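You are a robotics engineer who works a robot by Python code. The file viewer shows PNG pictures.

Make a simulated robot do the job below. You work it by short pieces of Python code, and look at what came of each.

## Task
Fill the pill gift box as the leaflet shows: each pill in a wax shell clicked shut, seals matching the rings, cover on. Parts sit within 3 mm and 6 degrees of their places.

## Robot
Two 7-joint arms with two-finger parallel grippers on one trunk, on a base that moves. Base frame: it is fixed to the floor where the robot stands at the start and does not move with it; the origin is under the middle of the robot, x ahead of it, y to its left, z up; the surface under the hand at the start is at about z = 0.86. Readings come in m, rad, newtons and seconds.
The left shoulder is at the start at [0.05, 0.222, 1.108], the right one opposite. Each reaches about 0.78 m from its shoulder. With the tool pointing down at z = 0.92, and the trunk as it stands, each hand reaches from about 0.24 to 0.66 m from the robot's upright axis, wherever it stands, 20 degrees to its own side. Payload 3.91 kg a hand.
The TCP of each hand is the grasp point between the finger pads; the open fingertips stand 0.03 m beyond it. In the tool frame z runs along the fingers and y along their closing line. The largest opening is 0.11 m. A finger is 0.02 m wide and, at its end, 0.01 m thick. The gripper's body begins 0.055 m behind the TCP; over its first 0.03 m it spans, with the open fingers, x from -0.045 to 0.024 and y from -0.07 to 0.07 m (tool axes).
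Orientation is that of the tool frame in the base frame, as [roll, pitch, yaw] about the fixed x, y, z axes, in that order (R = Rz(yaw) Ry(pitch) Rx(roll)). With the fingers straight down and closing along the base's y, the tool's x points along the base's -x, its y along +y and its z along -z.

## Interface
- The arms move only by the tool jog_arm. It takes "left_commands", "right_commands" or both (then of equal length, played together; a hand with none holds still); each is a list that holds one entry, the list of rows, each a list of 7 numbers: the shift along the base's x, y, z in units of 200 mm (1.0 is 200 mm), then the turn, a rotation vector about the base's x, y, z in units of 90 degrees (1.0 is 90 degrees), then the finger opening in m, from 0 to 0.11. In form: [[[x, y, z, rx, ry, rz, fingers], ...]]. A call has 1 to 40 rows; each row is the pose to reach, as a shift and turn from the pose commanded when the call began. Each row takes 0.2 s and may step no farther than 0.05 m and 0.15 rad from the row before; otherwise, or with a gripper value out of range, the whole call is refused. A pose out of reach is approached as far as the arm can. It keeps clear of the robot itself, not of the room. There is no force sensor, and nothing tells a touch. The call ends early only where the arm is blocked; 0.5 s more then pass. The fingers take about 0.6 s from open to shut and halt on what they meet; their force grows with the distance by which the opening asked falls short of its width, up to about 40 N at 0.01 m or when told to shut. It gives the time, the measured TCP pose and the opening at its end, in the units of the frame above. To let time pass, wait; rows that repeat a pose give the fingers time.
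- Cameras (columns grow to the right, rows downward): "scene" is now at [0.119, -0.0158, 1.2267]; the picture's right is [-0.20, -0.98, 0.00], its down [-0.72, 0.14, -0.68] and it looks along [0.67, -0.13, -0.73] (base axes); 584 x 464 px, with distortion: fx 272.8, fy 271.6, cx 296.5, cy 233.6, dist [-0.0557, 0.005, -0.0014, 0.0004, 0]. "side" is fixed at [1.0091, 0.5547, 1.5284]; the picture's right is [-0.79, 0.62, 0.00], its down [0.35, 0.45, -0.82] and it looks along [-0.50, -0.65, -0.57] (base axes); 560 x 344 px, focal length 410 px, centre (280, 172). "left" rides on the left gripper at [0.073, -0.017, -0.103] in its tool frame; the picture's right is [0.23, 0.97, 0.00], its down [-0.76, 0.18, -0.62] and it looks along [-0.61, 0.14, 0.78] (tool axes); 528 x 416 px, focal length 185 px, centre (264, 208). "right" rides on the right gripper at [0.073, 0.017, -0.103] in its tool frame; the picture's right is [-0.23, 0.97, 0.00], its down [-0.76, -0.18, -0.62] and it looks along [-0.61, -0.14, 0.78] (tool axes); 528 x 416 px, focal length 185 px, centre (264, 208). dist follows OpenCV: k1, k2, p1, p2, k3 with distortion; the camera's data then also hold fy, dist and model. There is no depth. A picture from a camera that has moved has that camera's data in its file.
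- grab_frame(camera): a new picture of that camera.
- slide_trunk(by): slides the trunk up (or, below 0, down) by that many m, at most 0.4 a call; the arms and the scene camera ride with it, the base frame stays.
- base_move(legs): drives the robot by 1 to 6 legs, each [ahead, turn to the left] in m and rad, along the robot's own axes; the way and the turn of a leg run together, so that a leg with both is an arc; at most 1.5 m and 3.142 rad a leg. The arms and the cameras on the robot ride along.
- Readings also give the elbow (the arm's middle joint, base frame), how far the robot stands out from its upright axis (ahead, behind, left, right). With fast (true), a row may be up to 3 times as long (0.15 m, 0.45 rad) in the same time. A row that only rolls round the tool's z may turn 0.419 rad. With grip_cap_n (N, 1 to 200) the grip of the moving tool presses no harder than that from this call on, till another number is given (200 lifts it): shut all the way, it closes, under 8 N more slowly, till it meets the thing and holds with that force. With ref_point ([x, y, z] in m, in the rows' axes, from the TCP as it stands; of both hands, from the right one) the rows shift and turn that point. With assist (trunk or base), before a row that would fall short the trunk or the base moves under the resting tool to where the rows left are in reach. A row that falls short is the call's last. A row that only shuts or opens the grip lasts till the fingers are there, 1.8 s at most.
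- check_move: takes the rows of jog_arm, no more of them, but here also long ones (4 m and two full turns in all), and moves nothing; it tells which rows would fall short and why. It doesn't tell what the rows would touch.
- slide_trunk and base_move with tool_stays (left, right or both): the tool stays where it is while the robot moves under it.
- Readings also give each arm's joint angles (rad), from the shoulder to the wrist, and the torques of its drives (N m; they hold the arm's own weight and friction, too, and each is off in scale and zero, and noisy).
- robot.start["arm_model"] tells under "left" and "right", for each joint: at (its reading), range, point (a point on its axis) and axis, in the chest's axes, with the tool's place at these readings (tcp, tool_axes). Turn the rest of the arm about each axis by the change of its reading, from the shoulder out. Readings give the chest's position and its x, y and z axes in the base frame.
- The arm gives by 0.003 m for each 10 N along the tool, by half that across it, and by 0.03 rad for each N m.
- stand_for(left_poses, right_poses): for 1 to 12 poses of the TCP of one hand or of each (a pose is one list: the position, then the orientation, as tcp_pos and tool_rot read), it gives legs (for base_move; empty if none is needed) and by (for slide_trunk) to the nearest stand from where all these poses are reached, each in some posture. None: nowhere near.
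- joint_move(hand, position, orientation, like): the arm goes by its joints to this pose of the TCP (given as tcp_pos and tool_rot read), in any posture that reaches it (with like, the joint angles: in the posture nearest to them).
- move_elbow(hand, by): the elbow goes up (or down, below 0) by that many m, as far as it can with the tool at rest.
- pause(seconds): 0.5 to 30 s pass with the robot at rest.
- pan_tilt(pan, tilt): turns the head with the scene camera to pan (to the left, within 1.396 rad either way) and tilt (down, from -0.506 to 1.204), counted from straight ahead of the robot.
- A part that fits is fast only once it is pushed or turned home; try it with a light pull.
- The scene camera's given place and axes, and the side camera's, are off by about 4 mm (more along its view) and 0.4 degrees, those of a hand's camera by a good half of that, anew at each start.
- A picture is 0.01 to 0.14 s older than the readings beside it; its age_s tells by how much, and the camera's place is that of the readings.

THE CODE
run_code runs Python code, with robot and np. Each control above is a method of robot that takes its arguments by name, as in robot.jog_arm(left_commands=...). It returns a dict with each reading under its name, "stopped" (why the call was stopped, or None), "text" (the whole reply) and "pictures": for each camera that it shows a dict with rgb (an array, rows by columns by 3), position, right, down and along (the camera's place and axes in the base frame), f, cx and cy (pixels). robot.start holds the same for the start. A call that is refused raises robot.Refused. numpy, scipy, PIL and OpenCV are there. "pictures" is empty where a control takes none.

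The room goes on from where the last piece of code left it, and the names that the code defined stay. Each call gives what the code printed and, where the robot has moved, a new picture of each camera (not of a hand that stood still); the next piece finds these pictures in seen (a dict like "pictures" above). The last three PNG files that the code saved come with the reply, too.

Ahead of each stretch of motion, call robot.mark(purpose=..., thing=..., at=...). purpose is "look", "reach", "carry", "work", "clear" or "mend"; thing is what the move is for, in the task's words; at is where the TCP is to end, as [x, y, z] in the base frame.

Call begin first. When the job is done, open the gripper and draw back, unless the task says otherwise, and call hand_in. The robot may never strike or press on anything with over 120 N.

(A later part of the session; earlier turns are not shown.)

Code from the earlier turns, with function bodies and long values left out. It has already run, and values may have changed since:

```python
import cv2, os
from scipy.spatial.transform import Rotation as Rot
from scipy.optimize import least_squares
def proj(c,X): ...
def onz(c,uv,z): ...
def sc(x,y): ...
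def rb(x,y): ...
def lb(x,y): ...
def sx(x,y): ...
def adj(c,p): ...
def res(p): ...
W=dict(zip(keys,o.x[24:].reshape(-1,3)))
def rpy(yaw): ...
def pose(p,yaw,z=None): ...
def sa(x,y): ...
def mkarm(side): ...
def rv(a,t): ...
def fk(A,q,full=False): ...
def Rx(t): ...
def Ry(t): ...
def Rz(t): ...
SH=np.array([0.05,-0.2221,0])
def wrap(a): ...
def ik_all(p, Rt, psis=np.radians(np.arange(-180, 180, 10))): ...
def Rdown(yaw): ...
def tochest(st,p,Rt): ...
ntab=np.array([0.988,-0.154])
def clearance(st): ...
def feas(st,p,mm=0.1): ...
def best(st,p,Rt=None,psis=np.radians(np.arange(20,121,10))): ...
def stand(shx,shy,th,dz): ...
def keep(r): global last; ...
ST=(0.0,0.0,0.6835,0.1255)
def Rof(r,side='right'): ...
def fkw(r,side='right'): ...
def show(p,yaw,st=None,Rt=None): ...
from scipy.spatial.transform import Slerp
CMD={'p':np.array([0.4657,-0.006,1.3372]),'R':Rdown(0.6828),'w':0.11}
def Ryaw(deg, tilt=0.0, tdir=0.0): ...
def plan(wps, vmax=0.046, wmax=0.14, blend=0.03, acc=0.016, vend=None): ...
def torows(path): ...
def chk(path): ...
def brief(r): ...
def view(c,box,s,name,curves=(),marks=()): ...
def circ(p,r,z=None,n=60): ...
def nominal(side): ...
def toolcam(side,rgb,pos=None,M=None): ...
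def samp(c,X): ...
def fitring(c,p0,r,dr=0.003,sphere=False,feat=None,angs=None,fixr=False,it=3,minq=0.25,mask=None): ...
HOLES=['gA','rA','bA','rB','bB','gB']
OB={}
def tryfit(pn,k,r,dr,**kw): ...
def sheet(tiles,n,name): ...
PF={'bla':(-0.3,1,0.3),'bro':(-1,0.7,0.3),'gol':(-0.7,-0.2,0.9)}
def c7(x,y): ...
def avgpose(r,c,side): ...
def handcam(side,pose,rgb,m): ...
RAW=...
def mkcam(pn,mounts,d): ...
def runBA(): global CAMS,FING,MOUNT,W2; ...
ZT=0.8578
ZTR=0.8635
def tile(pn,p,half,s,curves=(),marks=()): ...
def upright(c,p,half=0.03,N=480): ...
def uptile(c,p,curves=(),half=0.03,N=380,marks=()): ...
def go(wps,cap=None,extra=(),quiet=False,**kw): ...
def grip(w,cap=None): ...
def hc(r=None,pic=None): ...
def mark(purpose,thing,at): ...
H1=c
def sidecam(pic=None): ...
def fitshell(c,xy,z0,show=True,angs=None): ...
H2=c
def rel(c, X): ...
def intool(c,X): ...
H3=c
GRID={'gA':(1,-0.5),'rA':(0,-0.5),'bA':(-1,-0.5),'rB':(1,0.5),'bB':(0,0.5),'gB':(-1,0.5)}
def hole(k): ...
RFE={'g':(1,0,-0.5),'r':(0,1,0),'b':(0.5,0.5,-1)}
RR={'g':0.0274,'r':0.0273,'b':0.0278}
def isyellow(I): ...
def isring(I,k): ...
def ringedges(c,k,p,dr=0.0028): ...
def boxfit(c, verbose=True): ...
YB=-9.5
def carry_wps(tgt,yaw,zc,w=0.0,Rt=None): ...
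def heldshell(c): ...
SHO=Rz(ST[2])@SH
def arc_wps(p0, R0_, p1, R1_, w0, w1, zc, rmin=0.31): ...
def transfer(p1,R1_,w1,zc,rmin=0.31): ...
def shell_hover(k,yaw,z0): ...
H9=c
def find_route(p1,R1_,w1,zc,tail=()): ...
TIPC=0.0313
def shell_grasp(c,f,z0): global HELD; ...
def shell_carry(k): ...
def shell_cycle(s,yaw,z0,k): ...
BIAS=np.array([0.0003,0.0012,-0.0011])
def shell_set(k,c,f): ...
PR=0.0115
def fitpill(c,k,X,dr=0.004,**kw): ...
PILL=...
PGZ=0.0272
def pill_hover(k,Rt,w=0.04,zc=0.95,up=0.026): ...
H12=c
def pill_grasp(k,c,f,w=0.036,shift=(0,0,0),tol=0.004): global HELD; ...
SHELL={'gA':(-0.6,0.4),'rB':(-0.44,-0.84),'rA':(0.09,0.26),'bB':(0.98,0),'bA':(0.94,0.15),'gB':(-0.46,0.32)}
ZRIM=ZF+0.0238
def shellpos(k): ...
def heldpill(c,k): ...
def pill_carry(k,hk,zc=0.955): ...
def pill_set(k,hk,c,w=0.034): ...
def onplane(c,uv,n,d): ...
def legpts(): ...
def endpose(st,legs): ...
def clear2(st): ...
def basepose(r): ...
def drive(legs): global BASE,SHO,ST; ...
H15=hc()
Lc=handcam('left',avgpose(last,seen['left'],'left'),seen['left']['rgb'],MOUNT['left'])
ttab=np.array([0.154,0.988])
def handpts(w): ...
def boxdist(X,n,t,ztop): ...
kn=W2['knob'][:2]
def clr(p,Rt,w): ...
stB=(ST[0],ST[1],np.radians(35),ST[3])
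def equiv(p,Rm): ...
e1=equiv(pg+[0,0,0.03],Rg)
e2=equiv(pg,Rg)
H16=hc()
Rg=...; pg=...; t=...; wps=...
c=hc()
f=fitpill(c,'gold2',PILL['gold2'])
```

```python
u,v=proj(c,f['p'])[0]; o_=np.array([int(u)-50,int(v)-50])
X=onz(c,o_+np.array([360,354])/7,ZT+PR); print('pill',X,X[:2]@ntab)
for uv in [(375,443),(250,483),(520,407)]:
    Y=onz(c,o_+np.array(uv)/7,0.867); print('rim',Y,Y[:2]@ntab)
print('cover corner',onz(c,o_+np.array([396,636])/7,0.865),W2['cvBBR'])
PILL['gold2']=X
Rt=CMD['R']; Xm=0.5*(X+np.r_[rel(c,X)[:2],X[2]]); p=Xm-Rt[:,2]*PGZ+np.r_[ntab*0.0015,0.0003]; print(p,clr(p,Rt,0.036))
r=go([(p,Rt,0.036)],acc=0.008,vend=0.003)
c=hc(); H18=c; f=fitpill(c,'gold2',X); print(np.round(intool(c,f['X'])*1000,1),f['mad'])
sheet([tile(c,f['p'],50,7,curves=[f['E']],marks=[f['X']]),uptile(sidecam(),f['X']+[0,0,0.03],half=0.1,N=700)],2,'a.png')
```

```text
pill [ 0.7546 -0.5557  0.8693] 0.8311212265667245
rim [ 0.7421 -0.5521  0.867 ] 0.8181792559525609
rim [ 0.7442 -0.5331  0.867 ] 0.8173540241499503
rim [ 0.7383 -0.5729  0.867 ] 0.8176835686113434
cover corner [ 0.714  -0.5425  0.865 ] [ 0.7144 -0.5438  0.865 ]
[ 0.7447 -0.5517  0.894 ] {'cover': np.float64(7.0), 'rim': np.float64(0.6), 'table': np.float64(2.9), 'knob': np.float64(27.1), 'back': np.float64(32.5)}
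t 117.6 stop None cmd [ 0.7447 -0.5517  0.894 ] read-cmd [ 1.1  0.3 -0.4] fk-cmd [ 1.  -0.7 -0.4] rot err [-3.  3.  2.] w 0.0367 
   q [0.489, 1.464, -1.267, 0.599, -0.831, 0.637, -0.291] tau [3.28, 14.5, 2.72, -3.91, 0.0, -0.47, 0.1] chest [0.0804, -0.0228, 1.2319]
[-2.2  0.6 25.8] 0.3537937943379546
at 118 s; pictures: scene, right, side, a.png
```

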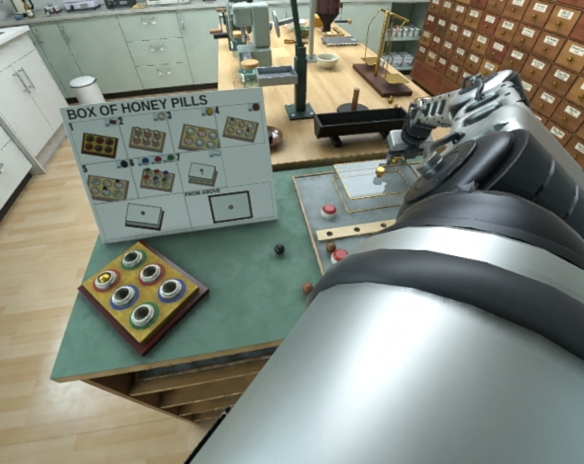

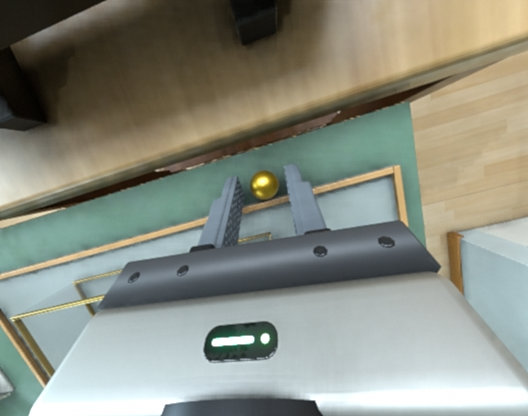

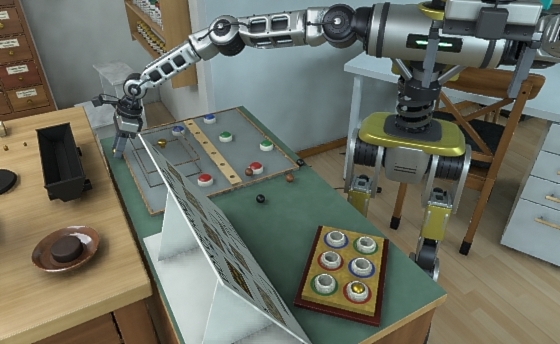

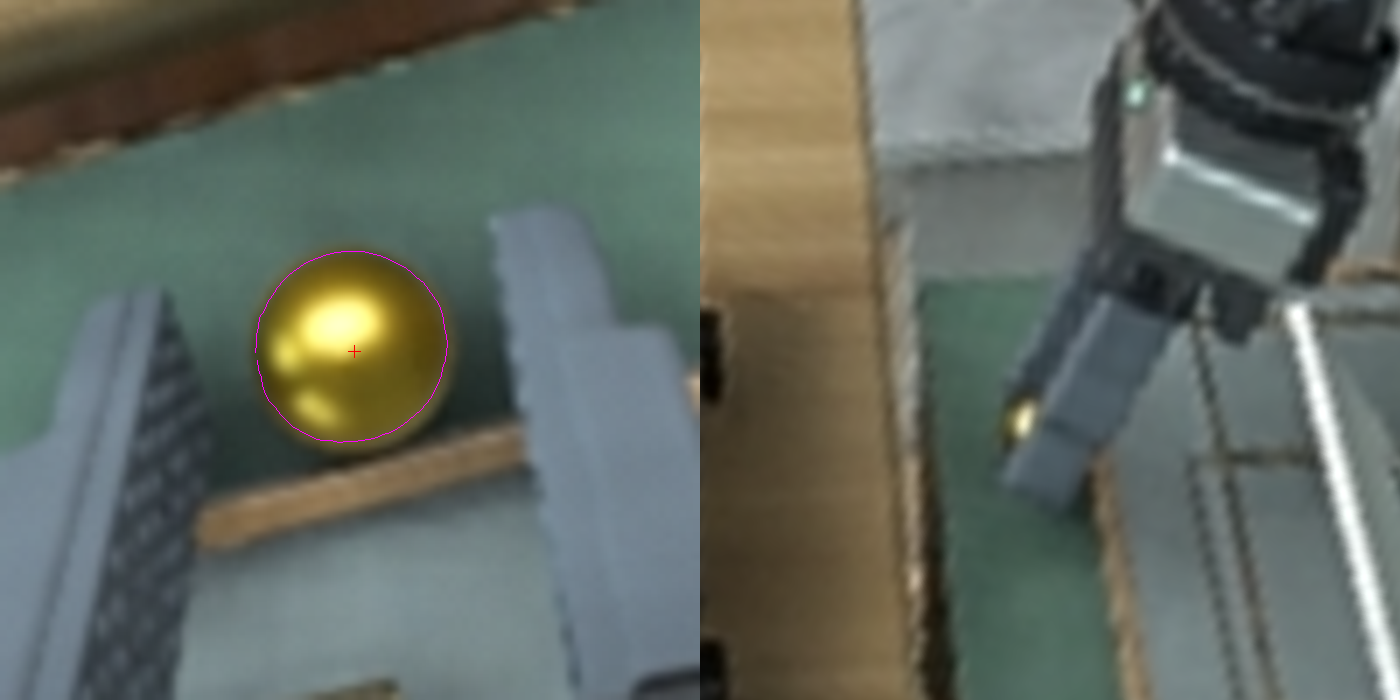

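```python
r=grip(0.0,cap=10); assert 0.019<r['right_width']<0.025
c=hc(); H19=c
def fitgold(c,X):
    a=fitring(c,X,0.0108,dr=0.0025,sphere=True,it=4,feat=(-0.9,-0.1,1.0)); a['X']=onz(c,a['uv'],X[2]); return a
f=fitgold(c,f['X']); HELD=intool(c,f['X']); print(np.round(HELD*1000,1),f['mad'],f['r'])
sheet([tile(c,f['p'],50,7,curves=[f['E']],marks=[f['X']])],1,'a.png')
def bestany(p,Rt,st=None):
    out={}
    for s in ik_all(*tochest(st or ST,p,Rt),psis=np.radians(np.arange(0,200,10))):
        if s[2]==1:
            m=s[4][:6].min()
            if m>out.get(s[1],(-9,))[0]: out[s[1]]=(round(m,2),int(round(np.degrees(s[0]))),s[3].round(2).tolist())
    return out
for k,Rt in [('brown1',Ryaw(-9)),('brown1',Ryaw(-9,15,190)),('brown2',Ryaw(20)),('black2',Ryaw(-9,15,171)),('black2',Ryaw(-9,25,171))]:
    p=PILL[k]-Rt[:,2]*PGZ; print(k,bestany(p,Rt),'\n    up',bestany(p+[0,0,0.026],Rt))
for k in ('green2','red2','green1','blue1'):
    p=np.r_[W2[k][:2],ZTR+TIPC+0.002]; print(k,bestany(p,Ryaw(-50)),'\n    up',bestany(p+[0,0,0.026],Ryaw(-50)))
```

```text
t 119.0 stop None cmd [ 0.7447 -0.5517  0.894 ] read-cmd [1.5 0.6 1.4] fk-cmd [ 0.8 -0.7  0. ] rot err [-3.  3.  2.] w 0.0225 
   q [0.489, 1.466, -1.267, 0.602, -0.833, 0.637, -0.288] tau [3.78, 13.85, 2.94, -4.35, 0.08, -0.37, -0.01] chest [0.0803, -0.0228, 1.2319]
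[-2.7 -0.4 26.9] 0.22996647442862297 0.011197096660898838
brown1 {0: (np.float64(0.08), 50, [-0.44, 0.68, 0.1, 2.43, -2.45, 1.87, -1.92]), 1: (np.float64(0.08), 120, [-1.02, 1.83, 0.23, 2.43, -2.16, 0.97, -1.16])} 
    up {0: (np.float64(0.02), 100, [-0.11, 1.52, -0.48, 2.49, -2.09, 1.28, -1.37]), 1: (np.float64(0.02), 160, [-0.81, 2.5, -0.16, 2.49, -2.36, 0.42, -0.58])}
brown1 {0: (np.float64(0.27), 110, [1.65, 1.4, -2.29, 2.24, -1.72, 1.14, -1.56]), 1: (np.float64(0.22), 150, [-0.94, 2.33, -0.01, 2.24, -1.42, 0.5, -1.56])} 
    up {0: (np.float64(0.22), 100, [0.83, 1.48, -1.34, 2.29, -1.71, 1.33, -1.58]), 1: (np.float64(0.22), 140, [-0.8, 2.19, 0.01, 2.29, -1.43, 0.68, -1.58])}
brown2 {0: (np.float64(0.31), 80, [-0.79, 1.04, 0.49, 2.2, -2.08, 1.51, -2.57]), 1: (np.float64(0.31), 160, [-0.62, 2.24, -0.47, 2.2, -1.79, 0.31, -2.04])} 
    up {0: (np.float64(0.27), 70, [-0.68, 0.94, 0.55, 2.24, -2.09, 1.7, -2.62]), 1: (np.float64(0.27), 100, [1.72, 1.85, -2.15, 2.24, -1.89, 1.26, -2.43])}
black2 {0: (np.float64(0.04), 60, [-0.74, 0.65, 0.34, 2.47, -2.19, 1.85, -2.01]), 1: (np.float64(0.04), 110, [1.62, 1.74, -2.41, 2.47, -1.96, 1.11, -1.61])} 
    up {0: (np.float64(-0.02), 60, [-0.73, 0.68, 0.4, 2.53, -2.1, 1.91, -1.95]), 1: (np.float64(-0.02), 100, [1.82, 1.88, -2.46, 2.53, -1.9, 1.29, -1.67])}
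black2 {0: (np.float64(0.17), 90, [-0.89, 1.14, 0.3, 2.34, -1.79, 1.46, -1.87]), 1: (np.float64(0.17), 170, [-0.94, 2.38, -0.32, 2.34, -0.86, 0.18, -2.27])} 
    up {0: (np.float64(0.11), 90, [-0.98, 1.16, 0.46, 2.4, -1.72, 1.49, -1.84]), 1: (np.float64(0.11), 170, [-0.8, 2.43, -0.39, 2.4, -0.7, 0.22, -2.42])}
green2 {0: (np.float64(0.08), 190, [2.56, 0.94, 2.09, 2.43, 2.74, 0.36, 0.58]), 1: (np.float64(0.08), 190, [-0.58, 2.2, -1.05, 2.43, 2.74, 0.36, 0.58])} 
    up {0: (np.float64(0.03), 50, [-0.79, 0.12, 1.02, 2.48, -2.37, 1.95, -2.13]), 1: (np.float64(0.03), 110, [1.47, 2.46, -2.15, 2.48, -2.06, 1.13, -1.55])}
red2 {0: (np.float64(0.23), 80, [-0.91, 0.94, 0.56, 2.28, -2.14, 1.51, -1.37]), 1: (np.float64(0.23), 170, [-0.7, 2.32, -0.54, 2.28, -2.38, 0.22, -0.21])} 
    up {0: (np.float64(0.18), 80, [-0.95, 0.96, 0.67, 2.33, -2.07, 1.55, -1.35]), 1: (np.float64(0.18), 170, [-0.58, 2.38, -0.61, 2.33, -2.14, 0.18, -0.45])}
green1 {0: (np.float64(0.27), 60, [-0.84, 0.43, 1.13, 1.96, -2.21, 1.74, -2.32]), 1: (np.float64(0.46), 170, [0.15, 2.1, -1.56, 1.96, -0.84, 0.21, -2.4])} 
    up {0: (np.float64(0.21), 60, [-0.87, 0.45, 1.19, 2.0, -2.16, 1.8, -2.3]), 1: (np.float64(0.38), 170, [0.14, 2.19, -1.54, 2.0, -0.72, 0.25, -2.52])}
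blue1 {0: (np.float64(0.4), 60, [-0.69, 0.86, 1.12, 1.18, -2.16, 1.61, -2.64]), 1: (np.float64(0.71), 170, [0.07, 1.85, -1.47, 1.18, -0.26, 0.69, -3.0])} 
    up {0: (np.float64(0.35), 60, [-0.74, 0.87, 1.18, 1.23, -2.14, 1.66, -2.62]), 1: (np.float64(0.64), 170, [0.07, 1.92, -1.47, 1.23, -0.26, 0.72, -3.0])}
at 119 s; pictures: scene, right, side, a.png
```

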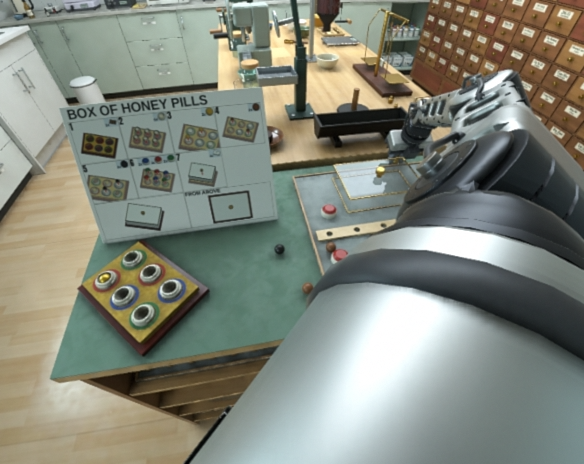

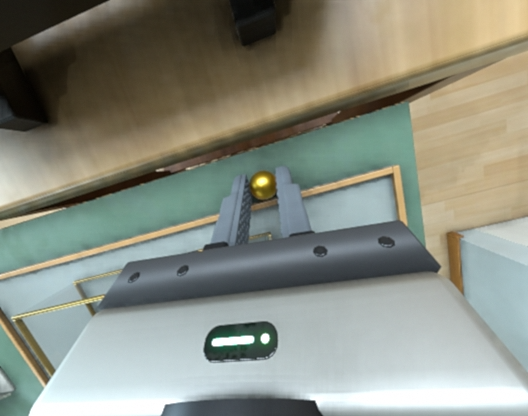

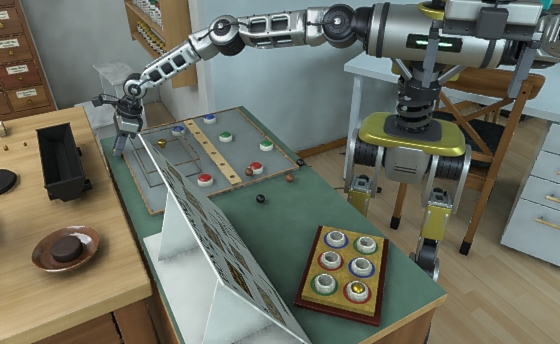

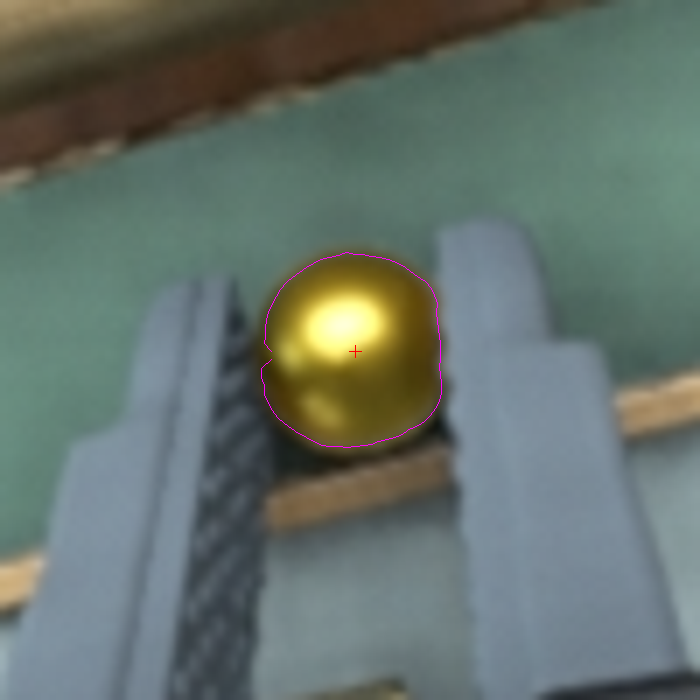

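```python
LB=np.array([0.6425,-0.1415,0.858]); LT=np.array([0.7945,-0.165,1.123]); lu=(LT-LB)/np.linalg.norm(LT-LB); lt=np.r_[ttab/np.linalg.norm(ttab),0]; ln=np.cross(lt,lu); ln*=np.sign(ln[0])
def leafdist(X):
    Y=X-LB; d=np.c_[-(Y@ln),np.maximum(-(Y@lt),Y@lt-0.425),X[:,2]-1.125]
    return (np.linalg.norm(np.maximum(d,0),axis=1)+np.minimum(d.max(1),0)).min()
CAMPTS=np.array([0.085,0.017,-0.115])+0.025*np.stack(np.meshgrid([-1,0,1],[-1,0,1],[-1,0,1]),-1).reshape(-1,3)
WRPTS=np.array([[0.05*np.cos(a),0.05*np.sin(a),z] for a in np.linspace(0,6.28,12) for z in(-0.12,-0.16,-0.2,-0.23)])
def pathclr(path,skip=0):
    out={}
    for p,Rm,w in path[skip:]:
        w=max(w,0.023); d=clr(p,Rm,w); d['leaf']=round(1000*leafdist(p+np.r_[handpts(w),CAMPTS,WRPTS]@Rm.T),1)
        for k,v in d.items(): out[k]=min(out.get(k,999),float(v))
    return out
s=shellpos('rA'); Rt=Ryaw(YB); off=Rt@HELD
tgt=np.r_[s[:2]-off[:2]-BIAS[:2],ZRIM+HELD[2]+PR+0.005]
sl=Slerp([0,1],Rot.from_matrix([CMD['R'],Ryaw(-110)]))
wps=[(CMD['p']+[0,0,0.085],CMD['R'],0),(np.array([0.58,-0.22,0.985]),Ryaw(-105),0),(np.r_[tgt[:2],0.96],Rt,0),(tgt,Rt,0)]
pa=plan(wps,vend=0.004); print(len(pa),pathclr(pa,1)); t=chk(pa+[(tgt-[0,0,0.01],Rt,0)]); print(t)
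if t.startswith('every'):
    mark('carry','gold pill',np.r_[tgt[:2],ZRIM+TIPC+0.0015])
    go(wps,vend=0.004); c=boxfit(hc()); H20=c
    X=c['pose'][0]+c['pose'][1]@HELD; f=fitgold(c,X); print(np.round(intool(c,f['X'])*1000,1),f['mad'],(s-f['X'])*1000)
    sheet([tile(c,f['p'],50,7,curves=[f['E'],circ(s,0.0135)],marks=[X]),uptile(sidecam(),f['X'],half=0.04,N=700,marks=[X])],2,'a.png')
```

```text
29 {'cover': 26.8, 'rim': 40.6, 'table': 48.6, 'knob': 11.6, 'back': 52.8, 'leaf': 79.2}
right hand would fall short: row 27, 28, 29, 30 (row 27: joint 6, 7 at its end (1 is at the shoulder); short by 0.007 m and 1.798 rad; another posture of the arm reaches the last pose; with assist the robot looks for a place from which the rows are in reach)
at 119 s; pictures: scene, side
```

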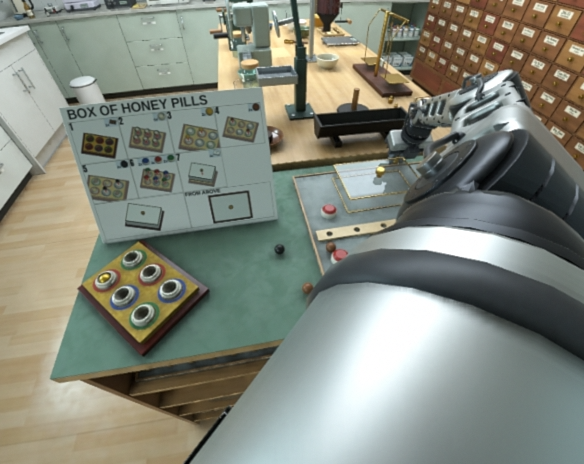

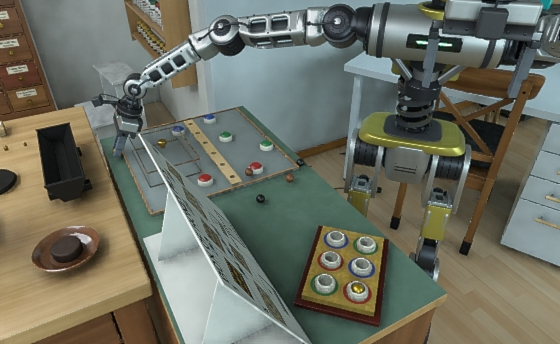

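```python
good=[]
for via,yv in [((0.62,-0.25,0.995),-105),((0.60,-0.15,0.995),-90),((0.55,-0.25,0.995),-105),((0.58,-0.22,0.995),-70),((0.58,-0.22,0.995),-130),((0.62,-0.20,1.0),-80),((0.60,-0.30,1.0),-90)]:
    for yb in (-9.5,-54.5,-99.5):
        Rt=Ryaw(yb); off=Rt@HELD; tgt=np.r_[s[:2]-off[:2]-BIAS[:2],ZRIM+HELD[2]+PR+0.005]
        wps=[(CMD['p']+[0,0,0.09],CMD['R'],0),(np.array(via),Ryaw(yv if yb>-60 else -140),0),(np.r_[tgt[:2],0.96],Rt,0),(tgt,Rt,0)]
        pa=plan(wps,vend=0.004); t=chk(pa+[(tgt-[0,0,0.01],Rt,0)]); print(via,yv,yb,len(pa),t[:130])
        if t.startswith('every'): good.append((wps,yb))
```

```text
(0.62, -0.25, 0.995) -105 -9.5 29 right hand would fall short: row 27, 28, 29, 30 (row 27: joint 6, 7 at its end (1 is at the shoulder); short by 0.007 m and 1.798 
(0.62, -0.25, 0.995) -105 -54.5 26 every row is in reach
(0.62, -0.25, 0.995) -105 -99.5 22 every row is in reach
(0.6, -0.15, 0.995) -90 -9.5 29 right hand would fall short: row 27, 28, 29, 30 (row 27: joint 6, 7 at its end (1 is at the shoulder); short by 0.007 m and 1.798 
(0.6, -0.15, 0.995) -90 -54.5 25 every row is in reach
(0.6, -0.15, 0.995) -90 -99.5 22 every row is in reach
(0.55, -0.25, 0.995) -105 -9.5 29 right hand would fall short: row 27, 28, 29, 30 (row 27: joint 6, 7 at its end (1 is at the shoulder); short by 0.007 m and 1.798 
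(0.55, -0.25, 0.995) -105 -54.5 26 every row is in reach
(0.55, -0.25, 0.995) -105 -99.5 22 every row is in reach
(0.58, -0.22, 0.995) -70 -9.5 29 right hand would fall short: row 27, 28, 29, 30 (row 27: joint 6, 7 at its end (1 is at the shoulder); short by 0.01 m and 1.798 r
(0.58, -0.22, 0.995) -70 -54.5 29 every row is in reach
(0.58, -0.22, 0.995) -70 -99.5 22 every row is in reach
(0.58, -0.22, 0.995) -130 -9.5 29 right hand would fall short: row 27, 28, 29, 30 (row 27: joint 6, 7 at its end (1 is at the shoulder); short by 0.005 m and 1.798 
(0.58, -0.22, 0.995) -130 -54.5 23 every row is in reach
(0.58, -0.22, 0.995) -130 -99.5 22 every row is in reach
(0.62, -0.2, 1.0) -80 -9.5 29 right hand would fall short: row 27, 28, 29, 30 (row 27: joint 6, 7 at its end (1 is at the shoulder); short by 0.009 m and 1.798 
(0.62, -0.2, 1.0) -80 -54.5 28 every row is in reach
(0.62, -0.2, 1.0) -80 -99.5 22 every row is in reach
(0.6, -0.3, 1.0) -90 -9.5 29 right hand would fall short: row 27, 28, 29, 30 (row 27: joint 6, 7 at its end (1 is at the shoulder); short by 0.01 m and 1.798 r
(0.6, -0.3, 1.0) -90 -54.5 29 every row is in reach
(0.6, -0.3, 1.0) -90 -99.5 23 every row is in reach
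at 119 s; pictures: scene, side
```

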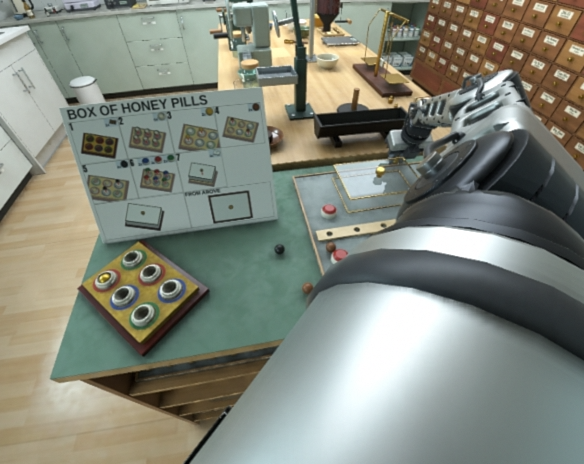

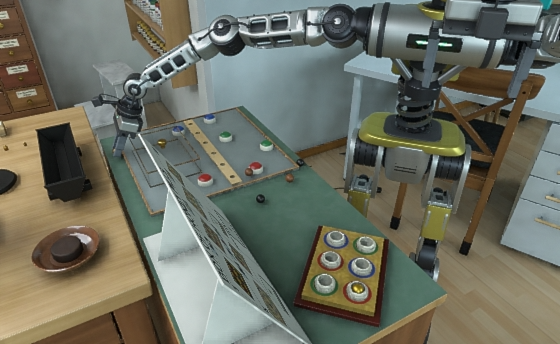

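```python
Rt=Ryaw(-54.5); off=Rt@HELD; tgt=np.r_[s[:2]-off[:2]-BIAS[:2],ZRIM+HELD[2]+PR+0.005]
wps=[(CMD['p']+[0,0,0.09],CMD['R'],0),(np.array([0.59,-0.22,0.995]),Ryaw(-130),0),(np.r_[tgt[:2],0.96],Rt,0),(tgt,Rt,0)]
pa=plan(wps,vend=0.004); print(len(pa),pathclr(pa,1)); t=chk(pa+[(tgt-[0,0,0.01],Rt,0)]); print(t)
if t.startswith('every'):
    mark('carry','gold pill',np.r_[tgt[:2],ZRIM+TIPC+0.0015])
    go(wps,vend=0.004); c=boxfit(hc()); H20=c
    X=c['pose'][0]+c['pose'][1]@HELD; f=fitgold(c,X); print(np.round(intool(c,f['X'])*1000,1),f['mad'],(s-f['X'])*1000)
    sheet([tile(c,f['p'],50,7,curves=[f['E'],circ(s,0.0135)],marks=[X]),uptile(sidecam(),f['X'],half=0.04,N=700,marks=[X])],2,'a.png')
```

```text
23 {'cover': 27.4, 'rim': 41.8, 'table': 48.6, 'knob': 20.7, 'back': 53.8, 'leaf': 67.4}
every row is in reach
t 123.9 stop None cmd [0.5614 0.154  0.9377] read-cmd [-0.9 -0.   1. ] fk-cmd [ 0.1 -0.5  0.6] rot err [ 0. -0. -4.] w 0.0225 
   q [1.037, 0.438, -1.098, 1.438, -2.08, 1.707, -0.733] tau [13.63, 0.28, 5.41, 2.31, -0.05, -0.04, 0.07] chest [0.0803, -0.0228, 1.2316]
boxfit d [ 1.04  2.05 -1.4   0.78 -0.63  1.24 -0.22 -0.05 -0.34] n {'gA': 90, 'rA': 49, 'bA': 69, 'rB': 89, 'bB': 90, 'gB': 90} mad 0.048 pose-cmd [ 0.33  1.4  -0.03]
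[-1.3 -0.2 26.9] 0.25360113563048514 [  0.5937  -1.416  -16.4631]
at 124 s; pictures: scene, right, side, a.png
```

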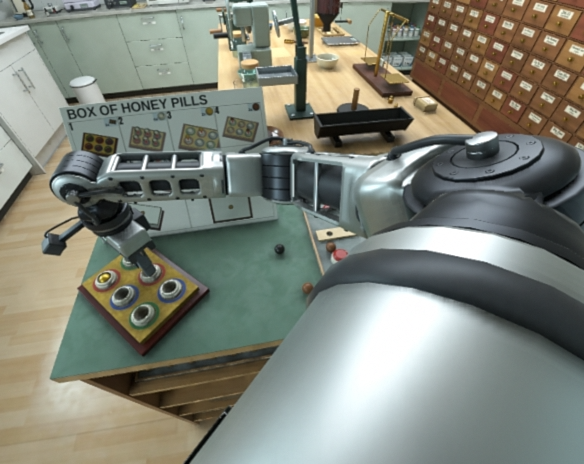

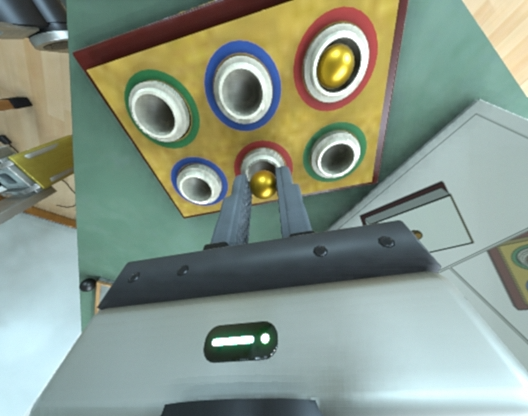

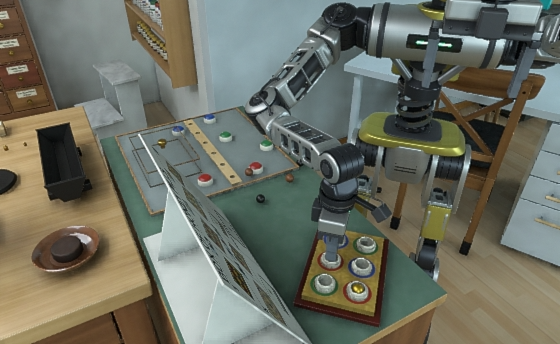

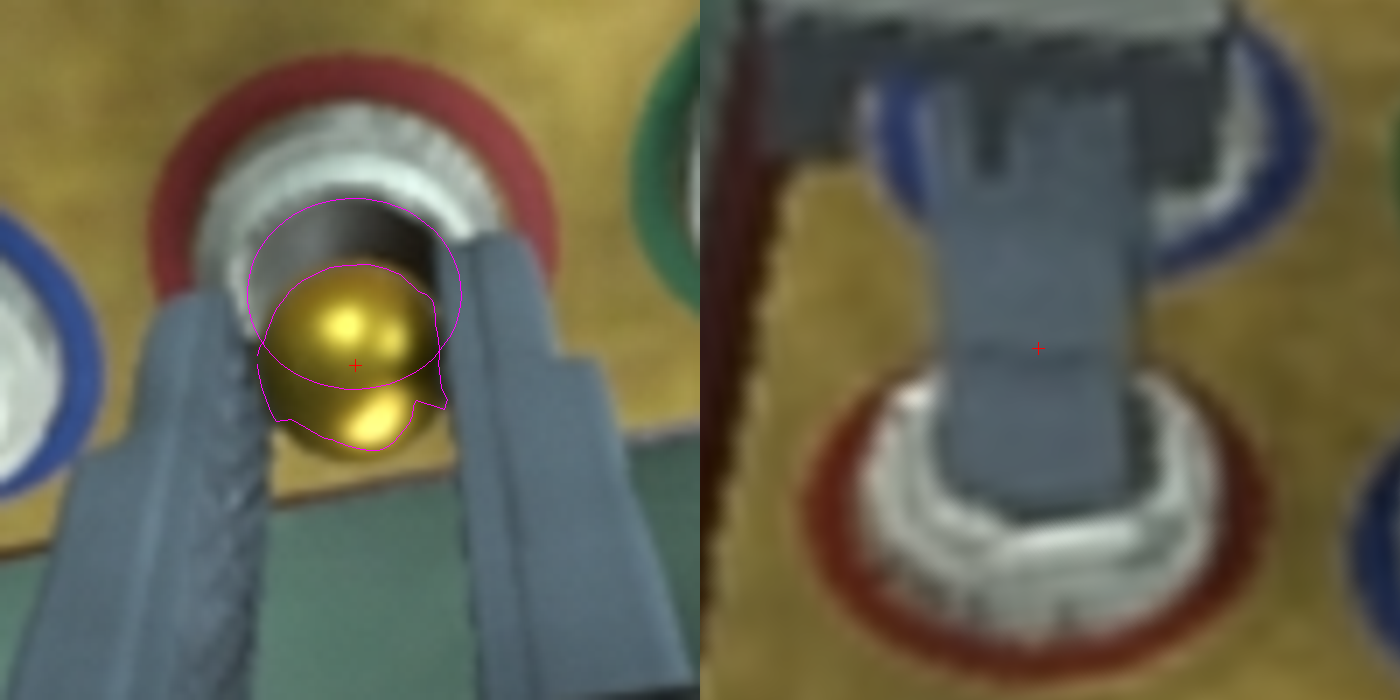

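```python
HELD=np.array([-0.0023,-0.0004,0.0269])
c=pill_set('gold2','rA',H20); H21=c
for k,cc in (('brown1',H16),('brown2',H16),('black1',H16),('black2',H16),('brown2',H2),('brown1',H2),('black2',H2),('black2',H1)):
    f=fitpill(cc,k,PILL[k]); print(k,f['X'],round(f['mad'],2),np.round((f['X']-PILL[k])*1000,1))
for k,a in [('brown2',(20,0,0)),('brown2',(10,0,0)),('brown1',(-9,0,0)),('brown1',(-9,12,171)),('brown1',(-9,18,180))]:
    Rt=Ryaw(*a); p=PILL[k]-Rt[:,2]*PGZ
    wps=transfer(p+[0,0,0.026],Rt,0.036,0.95,0.2)+[(p,Rt,0.036),(p+[0,0,0.026],Rt,0.036),(np.r_[hole('gA')[:2],0.955],Ryaw(YB),0.036)]
    print(k,a,len(plan(wps)),chk(plan(wps)))
```

```text
boxfit d [ 0.92  2.56 -0.89  1.39 -0.67  0.18 -0.2  -0.04 -0.33] n {'gA': 90, 'rA': 52, 'bA': 67, 'rB': 80, 'bB': 90, 'gB': 89} mad 0.05 pose-cmd [ 1.23  1.75 -0.02]
err [0.9 0.5 0.9]
t 125.5 stop None cmd [0.5617 0.1537 0.928 ] read-cmd [-0.7 -0.8  0.6] fk-cmd [ 1.  -0.2  0.8] rot err [1. 2. 2.] w 0.0342 
   q [1.026, 0.436, -1.107, 1.422, -2.089, 1.684, -0.75] tau [13.84, -0.26, 5.28, 2.15, 0.02, 0.02, 0.02] chest [0.0804, -0.0228, 1.2316]
brown1 [ 0.4308 -0.1394  0.8693] 0.35 [-3.6  0.2  0. ]
brown2 [ 0.5057 -0.2249  0.875 ] 0.24 [-4.2 -0.4  0. ]
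black1 [ 0.545  -0.1164  0.8693] 0.22 [-3.3 -0.   0. ]
black2 [ 0.3588 -0.18    0.8693] 0.44 [-3.7  0.5  0. ]
brown2 [ 0.5132 -0.2266  0.875 ] 0.31 [ 3.3 -2.1  0. ]
brown1 [ 0.436  -0.1406  0.8693] 0.13 [ 1.6 -1.   0. ]
black2 [ 0.3638 -0.1815  0.8693] 0.33 [ 1.3 -1.   0. ]
black2 [ 0.3629 -0.1822  0.8693] 0.2 [ 0.4 -1.7  0. ]
brown2 (20, 0, 0) 23 every row is in reach
brown2 (10, 0, 0) 22 every row is in reach
brown1 (-9, 0, 0) 20 every row is in reach
brown1 (-9, 12, 171) 20 every row is in reach
brown1 (-9, 18, 180) 20 every row is in reach
at 126 s; pictures: scene, right, side, a.png
```

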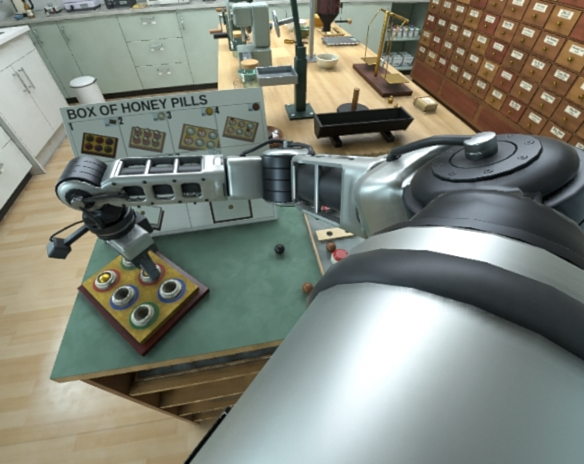

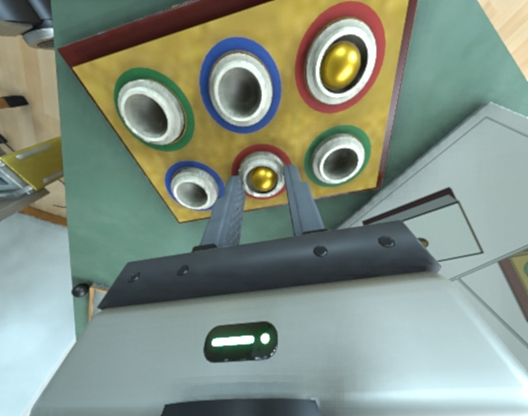

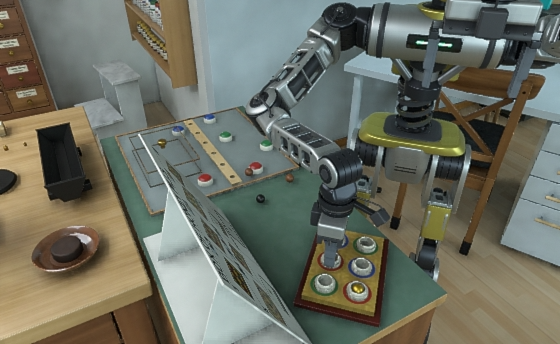

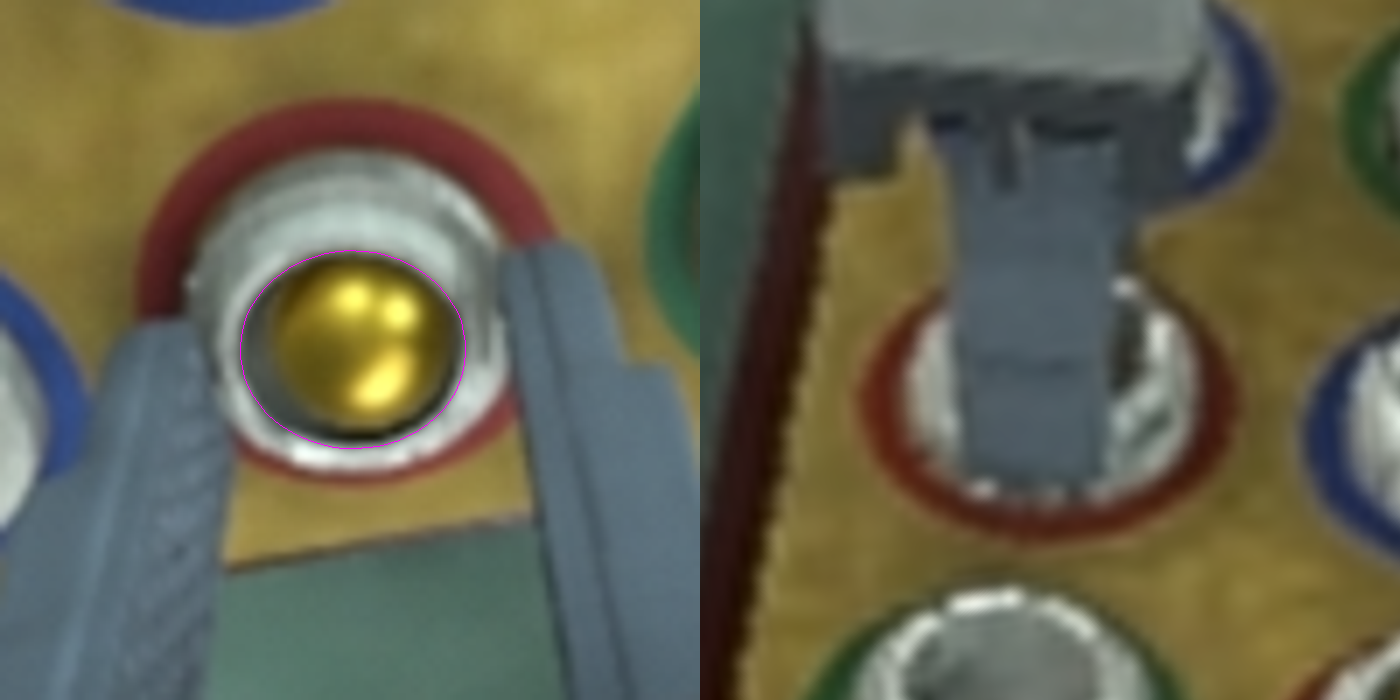

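```python
W=dict(W); W.update(W2)
for nm,cc in dict(H1=H1,H2=H2,H3=H3,H9=H9,H12=H12,H15=H15,H16=H16).items():
    RAW[nm]=('right',cc['pose'],cc['rgb'])
def visible(c,X,w=0.06):
    # not hidden by the hand, and inside the picture
    uv=proj(c,X)[0]
    if not(12<uv[0]<516 and 12<uv[1]<404): return False
    m=np.zeros((416,528),np.uint8); tc=handcam('right',(np.zeros(3),np.eye(3)),None,MOUNT['right'])
    cv2.fillPoly(m,[np.array([(0,416),(125,262),(402,220),(528,370),(528,416)])],1)
    for s in(-1,1):
        Q=np.array([[x,s*y,z] for x in(-0.011,0.011) for y,z in((w/2,0.03),(w/2+0.01,0.03),(w/2,-0.055),(w/2+0.02,-0.055))])
        cv2.fillPoly(m,[cv2.convexHull(proj(tc,Q).astype(np.int32))],1)
    m=cv2.dilate(m,np.ones((17,17),np.uint8)); return m[int(uv[1]),int(uv[0])]==0
tl=[]
for nm,w in dict(H1=.056,H2=.06,H3=.056,H9=.06,H12=.04,H15=.04,H16=.04).items():
    cc=globals()[nm]
    for k in ['h%d'%i for i in range(6)]+['brown1','brown2','black1','black2']+HOLES:
        X=W2[k] if k not in HOLES else hole(k)
        if not visible(cc,X,w): continue
        el=np.degrees(np.arctan2(cc['position'][2]-X[2],np.linalg.norm(cc['position'][:2]-X[:2])))
        if el<28: continue
        if k[0]=='h': f=fitring(cc,X+[0,0,0.002],0.0058,dr=0.0045,feat=(1,0.7,0),it=5)
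        elif k in HOLES:
            E=ringedges(cc,k,X+[0,0,0.0012],dr=0.004)
            if len(E)<70: continue
            f=fitring(cc,X+[0,0,0.0012],RR[k[0]],dr=0.003,feat=RFE[k[0]])
        else: f=fitpill(cc,k,np.r_[X[:2],PILL[k][2]+0.0015])
        if f is None or f['mad']>0.36 or f['n']<55: continue
        OB[nm,k]=(f['uv'],0.3); tl.append(uptile(cc,f['p'],[f['E']],half=0.035 if k in HOLES else 0.02,N=150))
sheet(tl,9,'a.png'); print(len(tl))
for k in list(OB):
    if k[1][:4]=='gold' or k[1][:3] in('red','gre','blu') or k[1] in('knob',): OB.pop(k)
MOUNT_old=dict(MOUNT); W2_old=dict(W2); CAMS_old=dict(CAMS)
runBA()
for k in W2:
    if k[:2] not in('sh',): print(k,W2[k],np.round((W2[k]-W2_old[k])*1000,1))
```

```text
17
rms 0.5297704038878938
S [-0.5 -0.6 -5.8 -7.2  2.7  1.6] sd [0.9 1.6 1.2 2.3 1.5 1.2]
D [-0.3  0.1  8.7 -5.2  1.  -0.5] sd [1.9 2.2 1.9 2.  1.7 2. ]
left [ 2.3 -1.9 -0.8  1.3 -2.5 -1.8] sd [0.6 0.3 1.3 1.3 1.8 1.3]
right [ 2.4  1.2  1.1  0.4 -0.6 -1.4] sd [0.4 0.3 1.3 1.  1.3 1.1]
S0 [-0.2  0.   0.1  0.2  0.2 -0.2]
S1 [ 0.1 -0.   0.  -0.2 -0.1  0.1]
D0 [-0. -0. -0.  0. -0. -0.]
L0 [-0.1 -0.3  0.4 -0.3  0.   0.1]
L1 [ 0.1  0.2 -0.1  0.3 -0.   0.1]
R0 [ 0.   0.1  0.   0.1 -0.1  0.3]
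R1 [ 0.1 -0.2 -0.1 -0.2 -0.1 -0. ]
R2 [ 0.1 -0.   0.5 -0.2 -0.2 -0.3]
H1 [-0.3  0.2 -0.2  0.1 -0.  -0.1]
H2 [-1.5 -0.2 -0.1  0.   0.1 -0.3]
H3 [ 0.1 -0.1 -0.1  0.  -0.  -0.1]
H9 [ 0.2  0.1  0.1  0.1 -0.1 -0. ]
H12 [-0.5  0.2 -0.1 -0.   0.1  0.4]
H15 [ 0.4  0.4 -0.1  0.1 -0.1  0.1]
H16 [ 0.4 -0.4 -0.1 -0.1 -0.1  0.1]
finger z,hw,xo [0.0284 0.0094 0.0008] [0.0013 0.0001 0.0004]
bA [0.5096 0.1149 0.8845] [-1.2 -0.5  1.1]
bB [0.5246 0.2041 0.8845] [-1.2 -0.7  1.1]
black1 [ 0.5467 -0.1164  0.8704] [-1.5  0.   1.2]
black2 [ 0.3616 -0.1801  0.8705] [-1.   0.4  1.3]
brown1 [ 0.4332 -0.1394  0.8705] [-1.2  0.2  1. ]
brown2 [ 0.5087 -0.2236  0.8769] [-1.1  0.9  2.2]
cvBBL [ 0.7439 -0.3385  0.8662] [-1.8  0.6  1. ]
cvBBR [ 0.7124 -0.5427  0.8659] [-2.   1.1  1. ]
cvBFL [ 0.6043 -0.3165  0.8665] [-1.5  0.5  0.9]
cvBFR [ 0.5726 -0.5194  0.8662] [-1.6  0.9  0.9]
cvTBL [ 0.7454 -0.3387  0.9103] [-1.8  0.6  0.9]
cvTBR [ 0.7121 -0.543   0.9111] [-1.9  1.   0.8]
cvTFL [ 0.6031 -0.315   0.9128] [-1.3  0.3  0.7]
cvTFR [ 0.5727 -0.5192  0.9119] [-1.6  0.9  0.8]
gA [0.6136 0.1889 0.8844] [-1.3 -0.7  1. ]
gB [0.4726 0.167  0.8845] [-1.1 -0.6  1.1]
h0 [ 0.5512 -0.2407  0.8699] [-1.3  0.2  0.8]
h1 [ 0.5412 -0.308   0.8701] [-1.   0.2  0.7]
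h2 [ 0.5307 -0.3752  0.8701] [-1.3  0.4  0.9]
h3 [ 0.5204 -0.4419  0.8703] [-1.5  0.8  0.9]
h4 [ 0.5096 -0.5092  0.8703] [-2.1  1.6  1.2]
h5 [ 0.4999 -0.5768  0.8699] [-1.4  1.1  0.9]
rA [0.5617 0.1519 0.8845] [-1.2 -0.6  1. ]
rB [0.5767 0.2411 0.8845] [-1.2 -0.8  1.1]
y1 [0.5015 0.0645 0.8838] [-1.1 -0.4  1.1]
y2 [0.4215 0.1749 0.8841] [-0.9 -0.7  1.1]
y3 [0.5843 0.2909 0.8833] [-1.2 -1.   1.1]
y4 [0.6654 0.1806 0.8837] [-1.4 -0.7  1. ]
at 126 s; pictures: a.png
```

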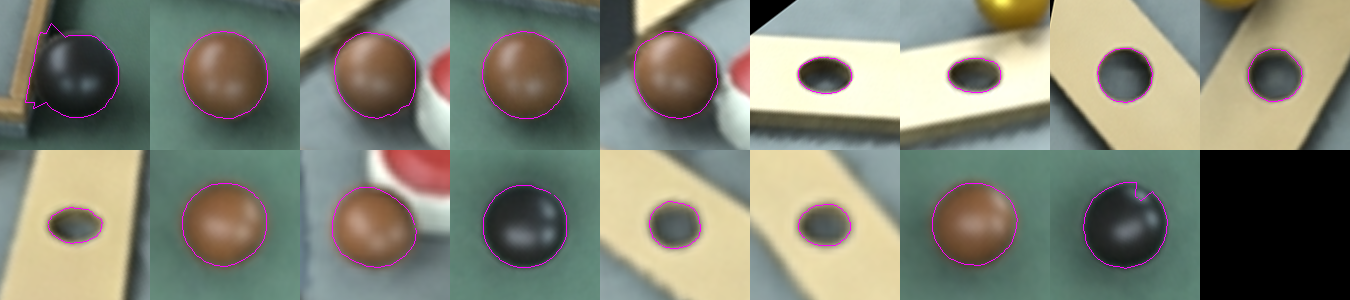

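```python
for k,v in W2_old.items():
    if k not in W2: W2[k]=v+[-0.0014,0.0006,0.001]
BC=np.array([W2[k] for k in HOLES]).mean(0); ZY=BC[2]
o=least_squares(lambda a:np.concatenate([(Rz(a[0])@np.r_[GRID[k],0]*a[1]+BC-W2[k])[:2] for k in HOLES])*1000,[0.6,0.064]); print(np.degrees(o.x[0]),o.x[1],BC)
BANG=o.x[0]; PITCH=0.064
ZT=0.859; ZTR=0.865; ZF=ZY-0.0129; ZRIM=ZF+0.0238
for k in('brown1','black1','black2'): PILL[k]=np.r_[W2[k][:2],ZT+PR]
PILL['brown2']=np.r_[W2['brown2'][:2],ZTR+PR]
c=boxfit(hc())
for k in HOLES:
    if k in('rA','rB'): continue
    g=fitring(c,np.r_[hole(k)[:2],ZRIM],0.0135,feat=(1,1,1)); print(k,np.round((g['p']-hole(k))[:2]*1000,2),round(g['r'],5),round(g['mad'],2),SHELL[k])
BIAS=np.array([0.0003,0.0005,0.0])
PGZ=0.0262
def clr(p,Rt,w):
    X=p+handpts(w)@Rt.T
    return {k:round(1000*v,1) for k,v in dict(cover=boxdist(X,(0.643,0.790),(-0.429,-0.216),0.9135),table=X[:,2].min()-ZT,knob=boxdist(X,(kn@ntab-0.013,kn@ntab+0.013),(kn@ttab-0.013,kn@ttab+0.013),0.937)).items()}
d=W2['red2'][:2]-PILL['brown2'][:2]; print('red2 from brown2',d,np.linalg.norm(d),np.degrees(np.arctan2(d[1],d[0])))
sheet([uptile(H16,PILL['brown2'],half=0.05,N=600),uptile(H15,PILL['brown2'],half=0.05,N=600)],2,'a.png')
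```

```text
35.41285498660784 0.06389737620864573 [0.5431 0.178  0.8845]
boxfit d [ 0.37  0.52 -0.45  0.31 -0.51  0.45 -0.22 -0.08 -0.35] n {'gA': 90, 'rA': 60, 'bA': 53, 'rB': 79, 'bB': 90, 'gB': 90} mad 0.053 pose-cmd [ 0.64 -0.31  0.39]
gA [-0.68  0.13] 0.01346 0.05 (-0.6, 0.4)
bA [ 0.28 -0.2 ] 0.01339 0.12 (0.94, 0.15)
bB [0.52 0.  ] 0.01362 0.04 (0.98, 0)
gB [-1.28  0.17] 0.01362 0.06 (-0.46, 0.32)
red2 from brown2 [-0.0305 -0.0106] 0.032337759124118626 -160.77909566274138
at 126 s; pictures: a.png
```

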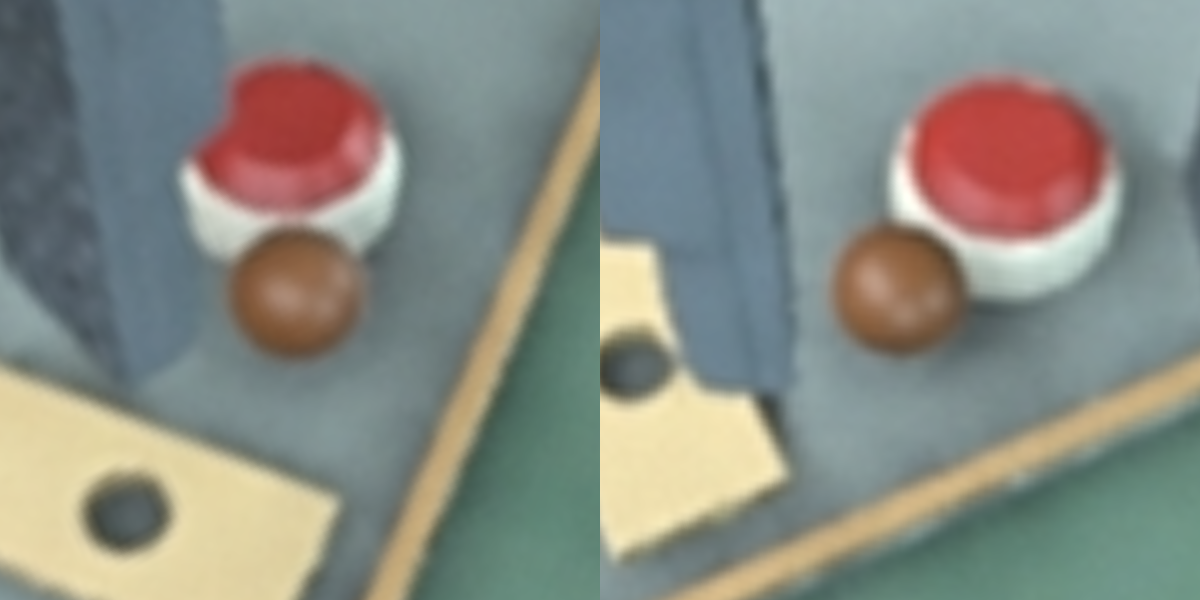

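```python
SHELL.update(gA=(-0.65,0.25),bA=(0.6,0),bB=(0.75,0),gB=(-0.85,0.25))
c,f=pill_hover('brown2',Ryaw(17),w=0.036,zc=0.95); H22=c
sheet([tile(c,f['p'],50,7,curves=[f['E']],marks=[f['X']])],1,'a.png')
```

```text
t 128.4 stop None cmd [ 0.5087 -0.2236  0.9287] read-cmd [-0.2 -1.6  0.5] fk-cmd [ 0.1 -0.9  0.2] rot err [ 2. -1. -2.] w 0.0355 
   q [0.607, 1.824, -1.213, 2.253, -1.794, 0.983, -2.292] tau [3.03, 7.35, 4.33, 0.09, -0.02, 0.12, 0.09] chest [0.0804, -0.0228, 1.2316]
brown2 at [ 0.5084 -0.2245  0.8765] mad 0.16 vs map [-0.3 -0.9]
at 128 s; pictures: scene, right, side, a.png
```

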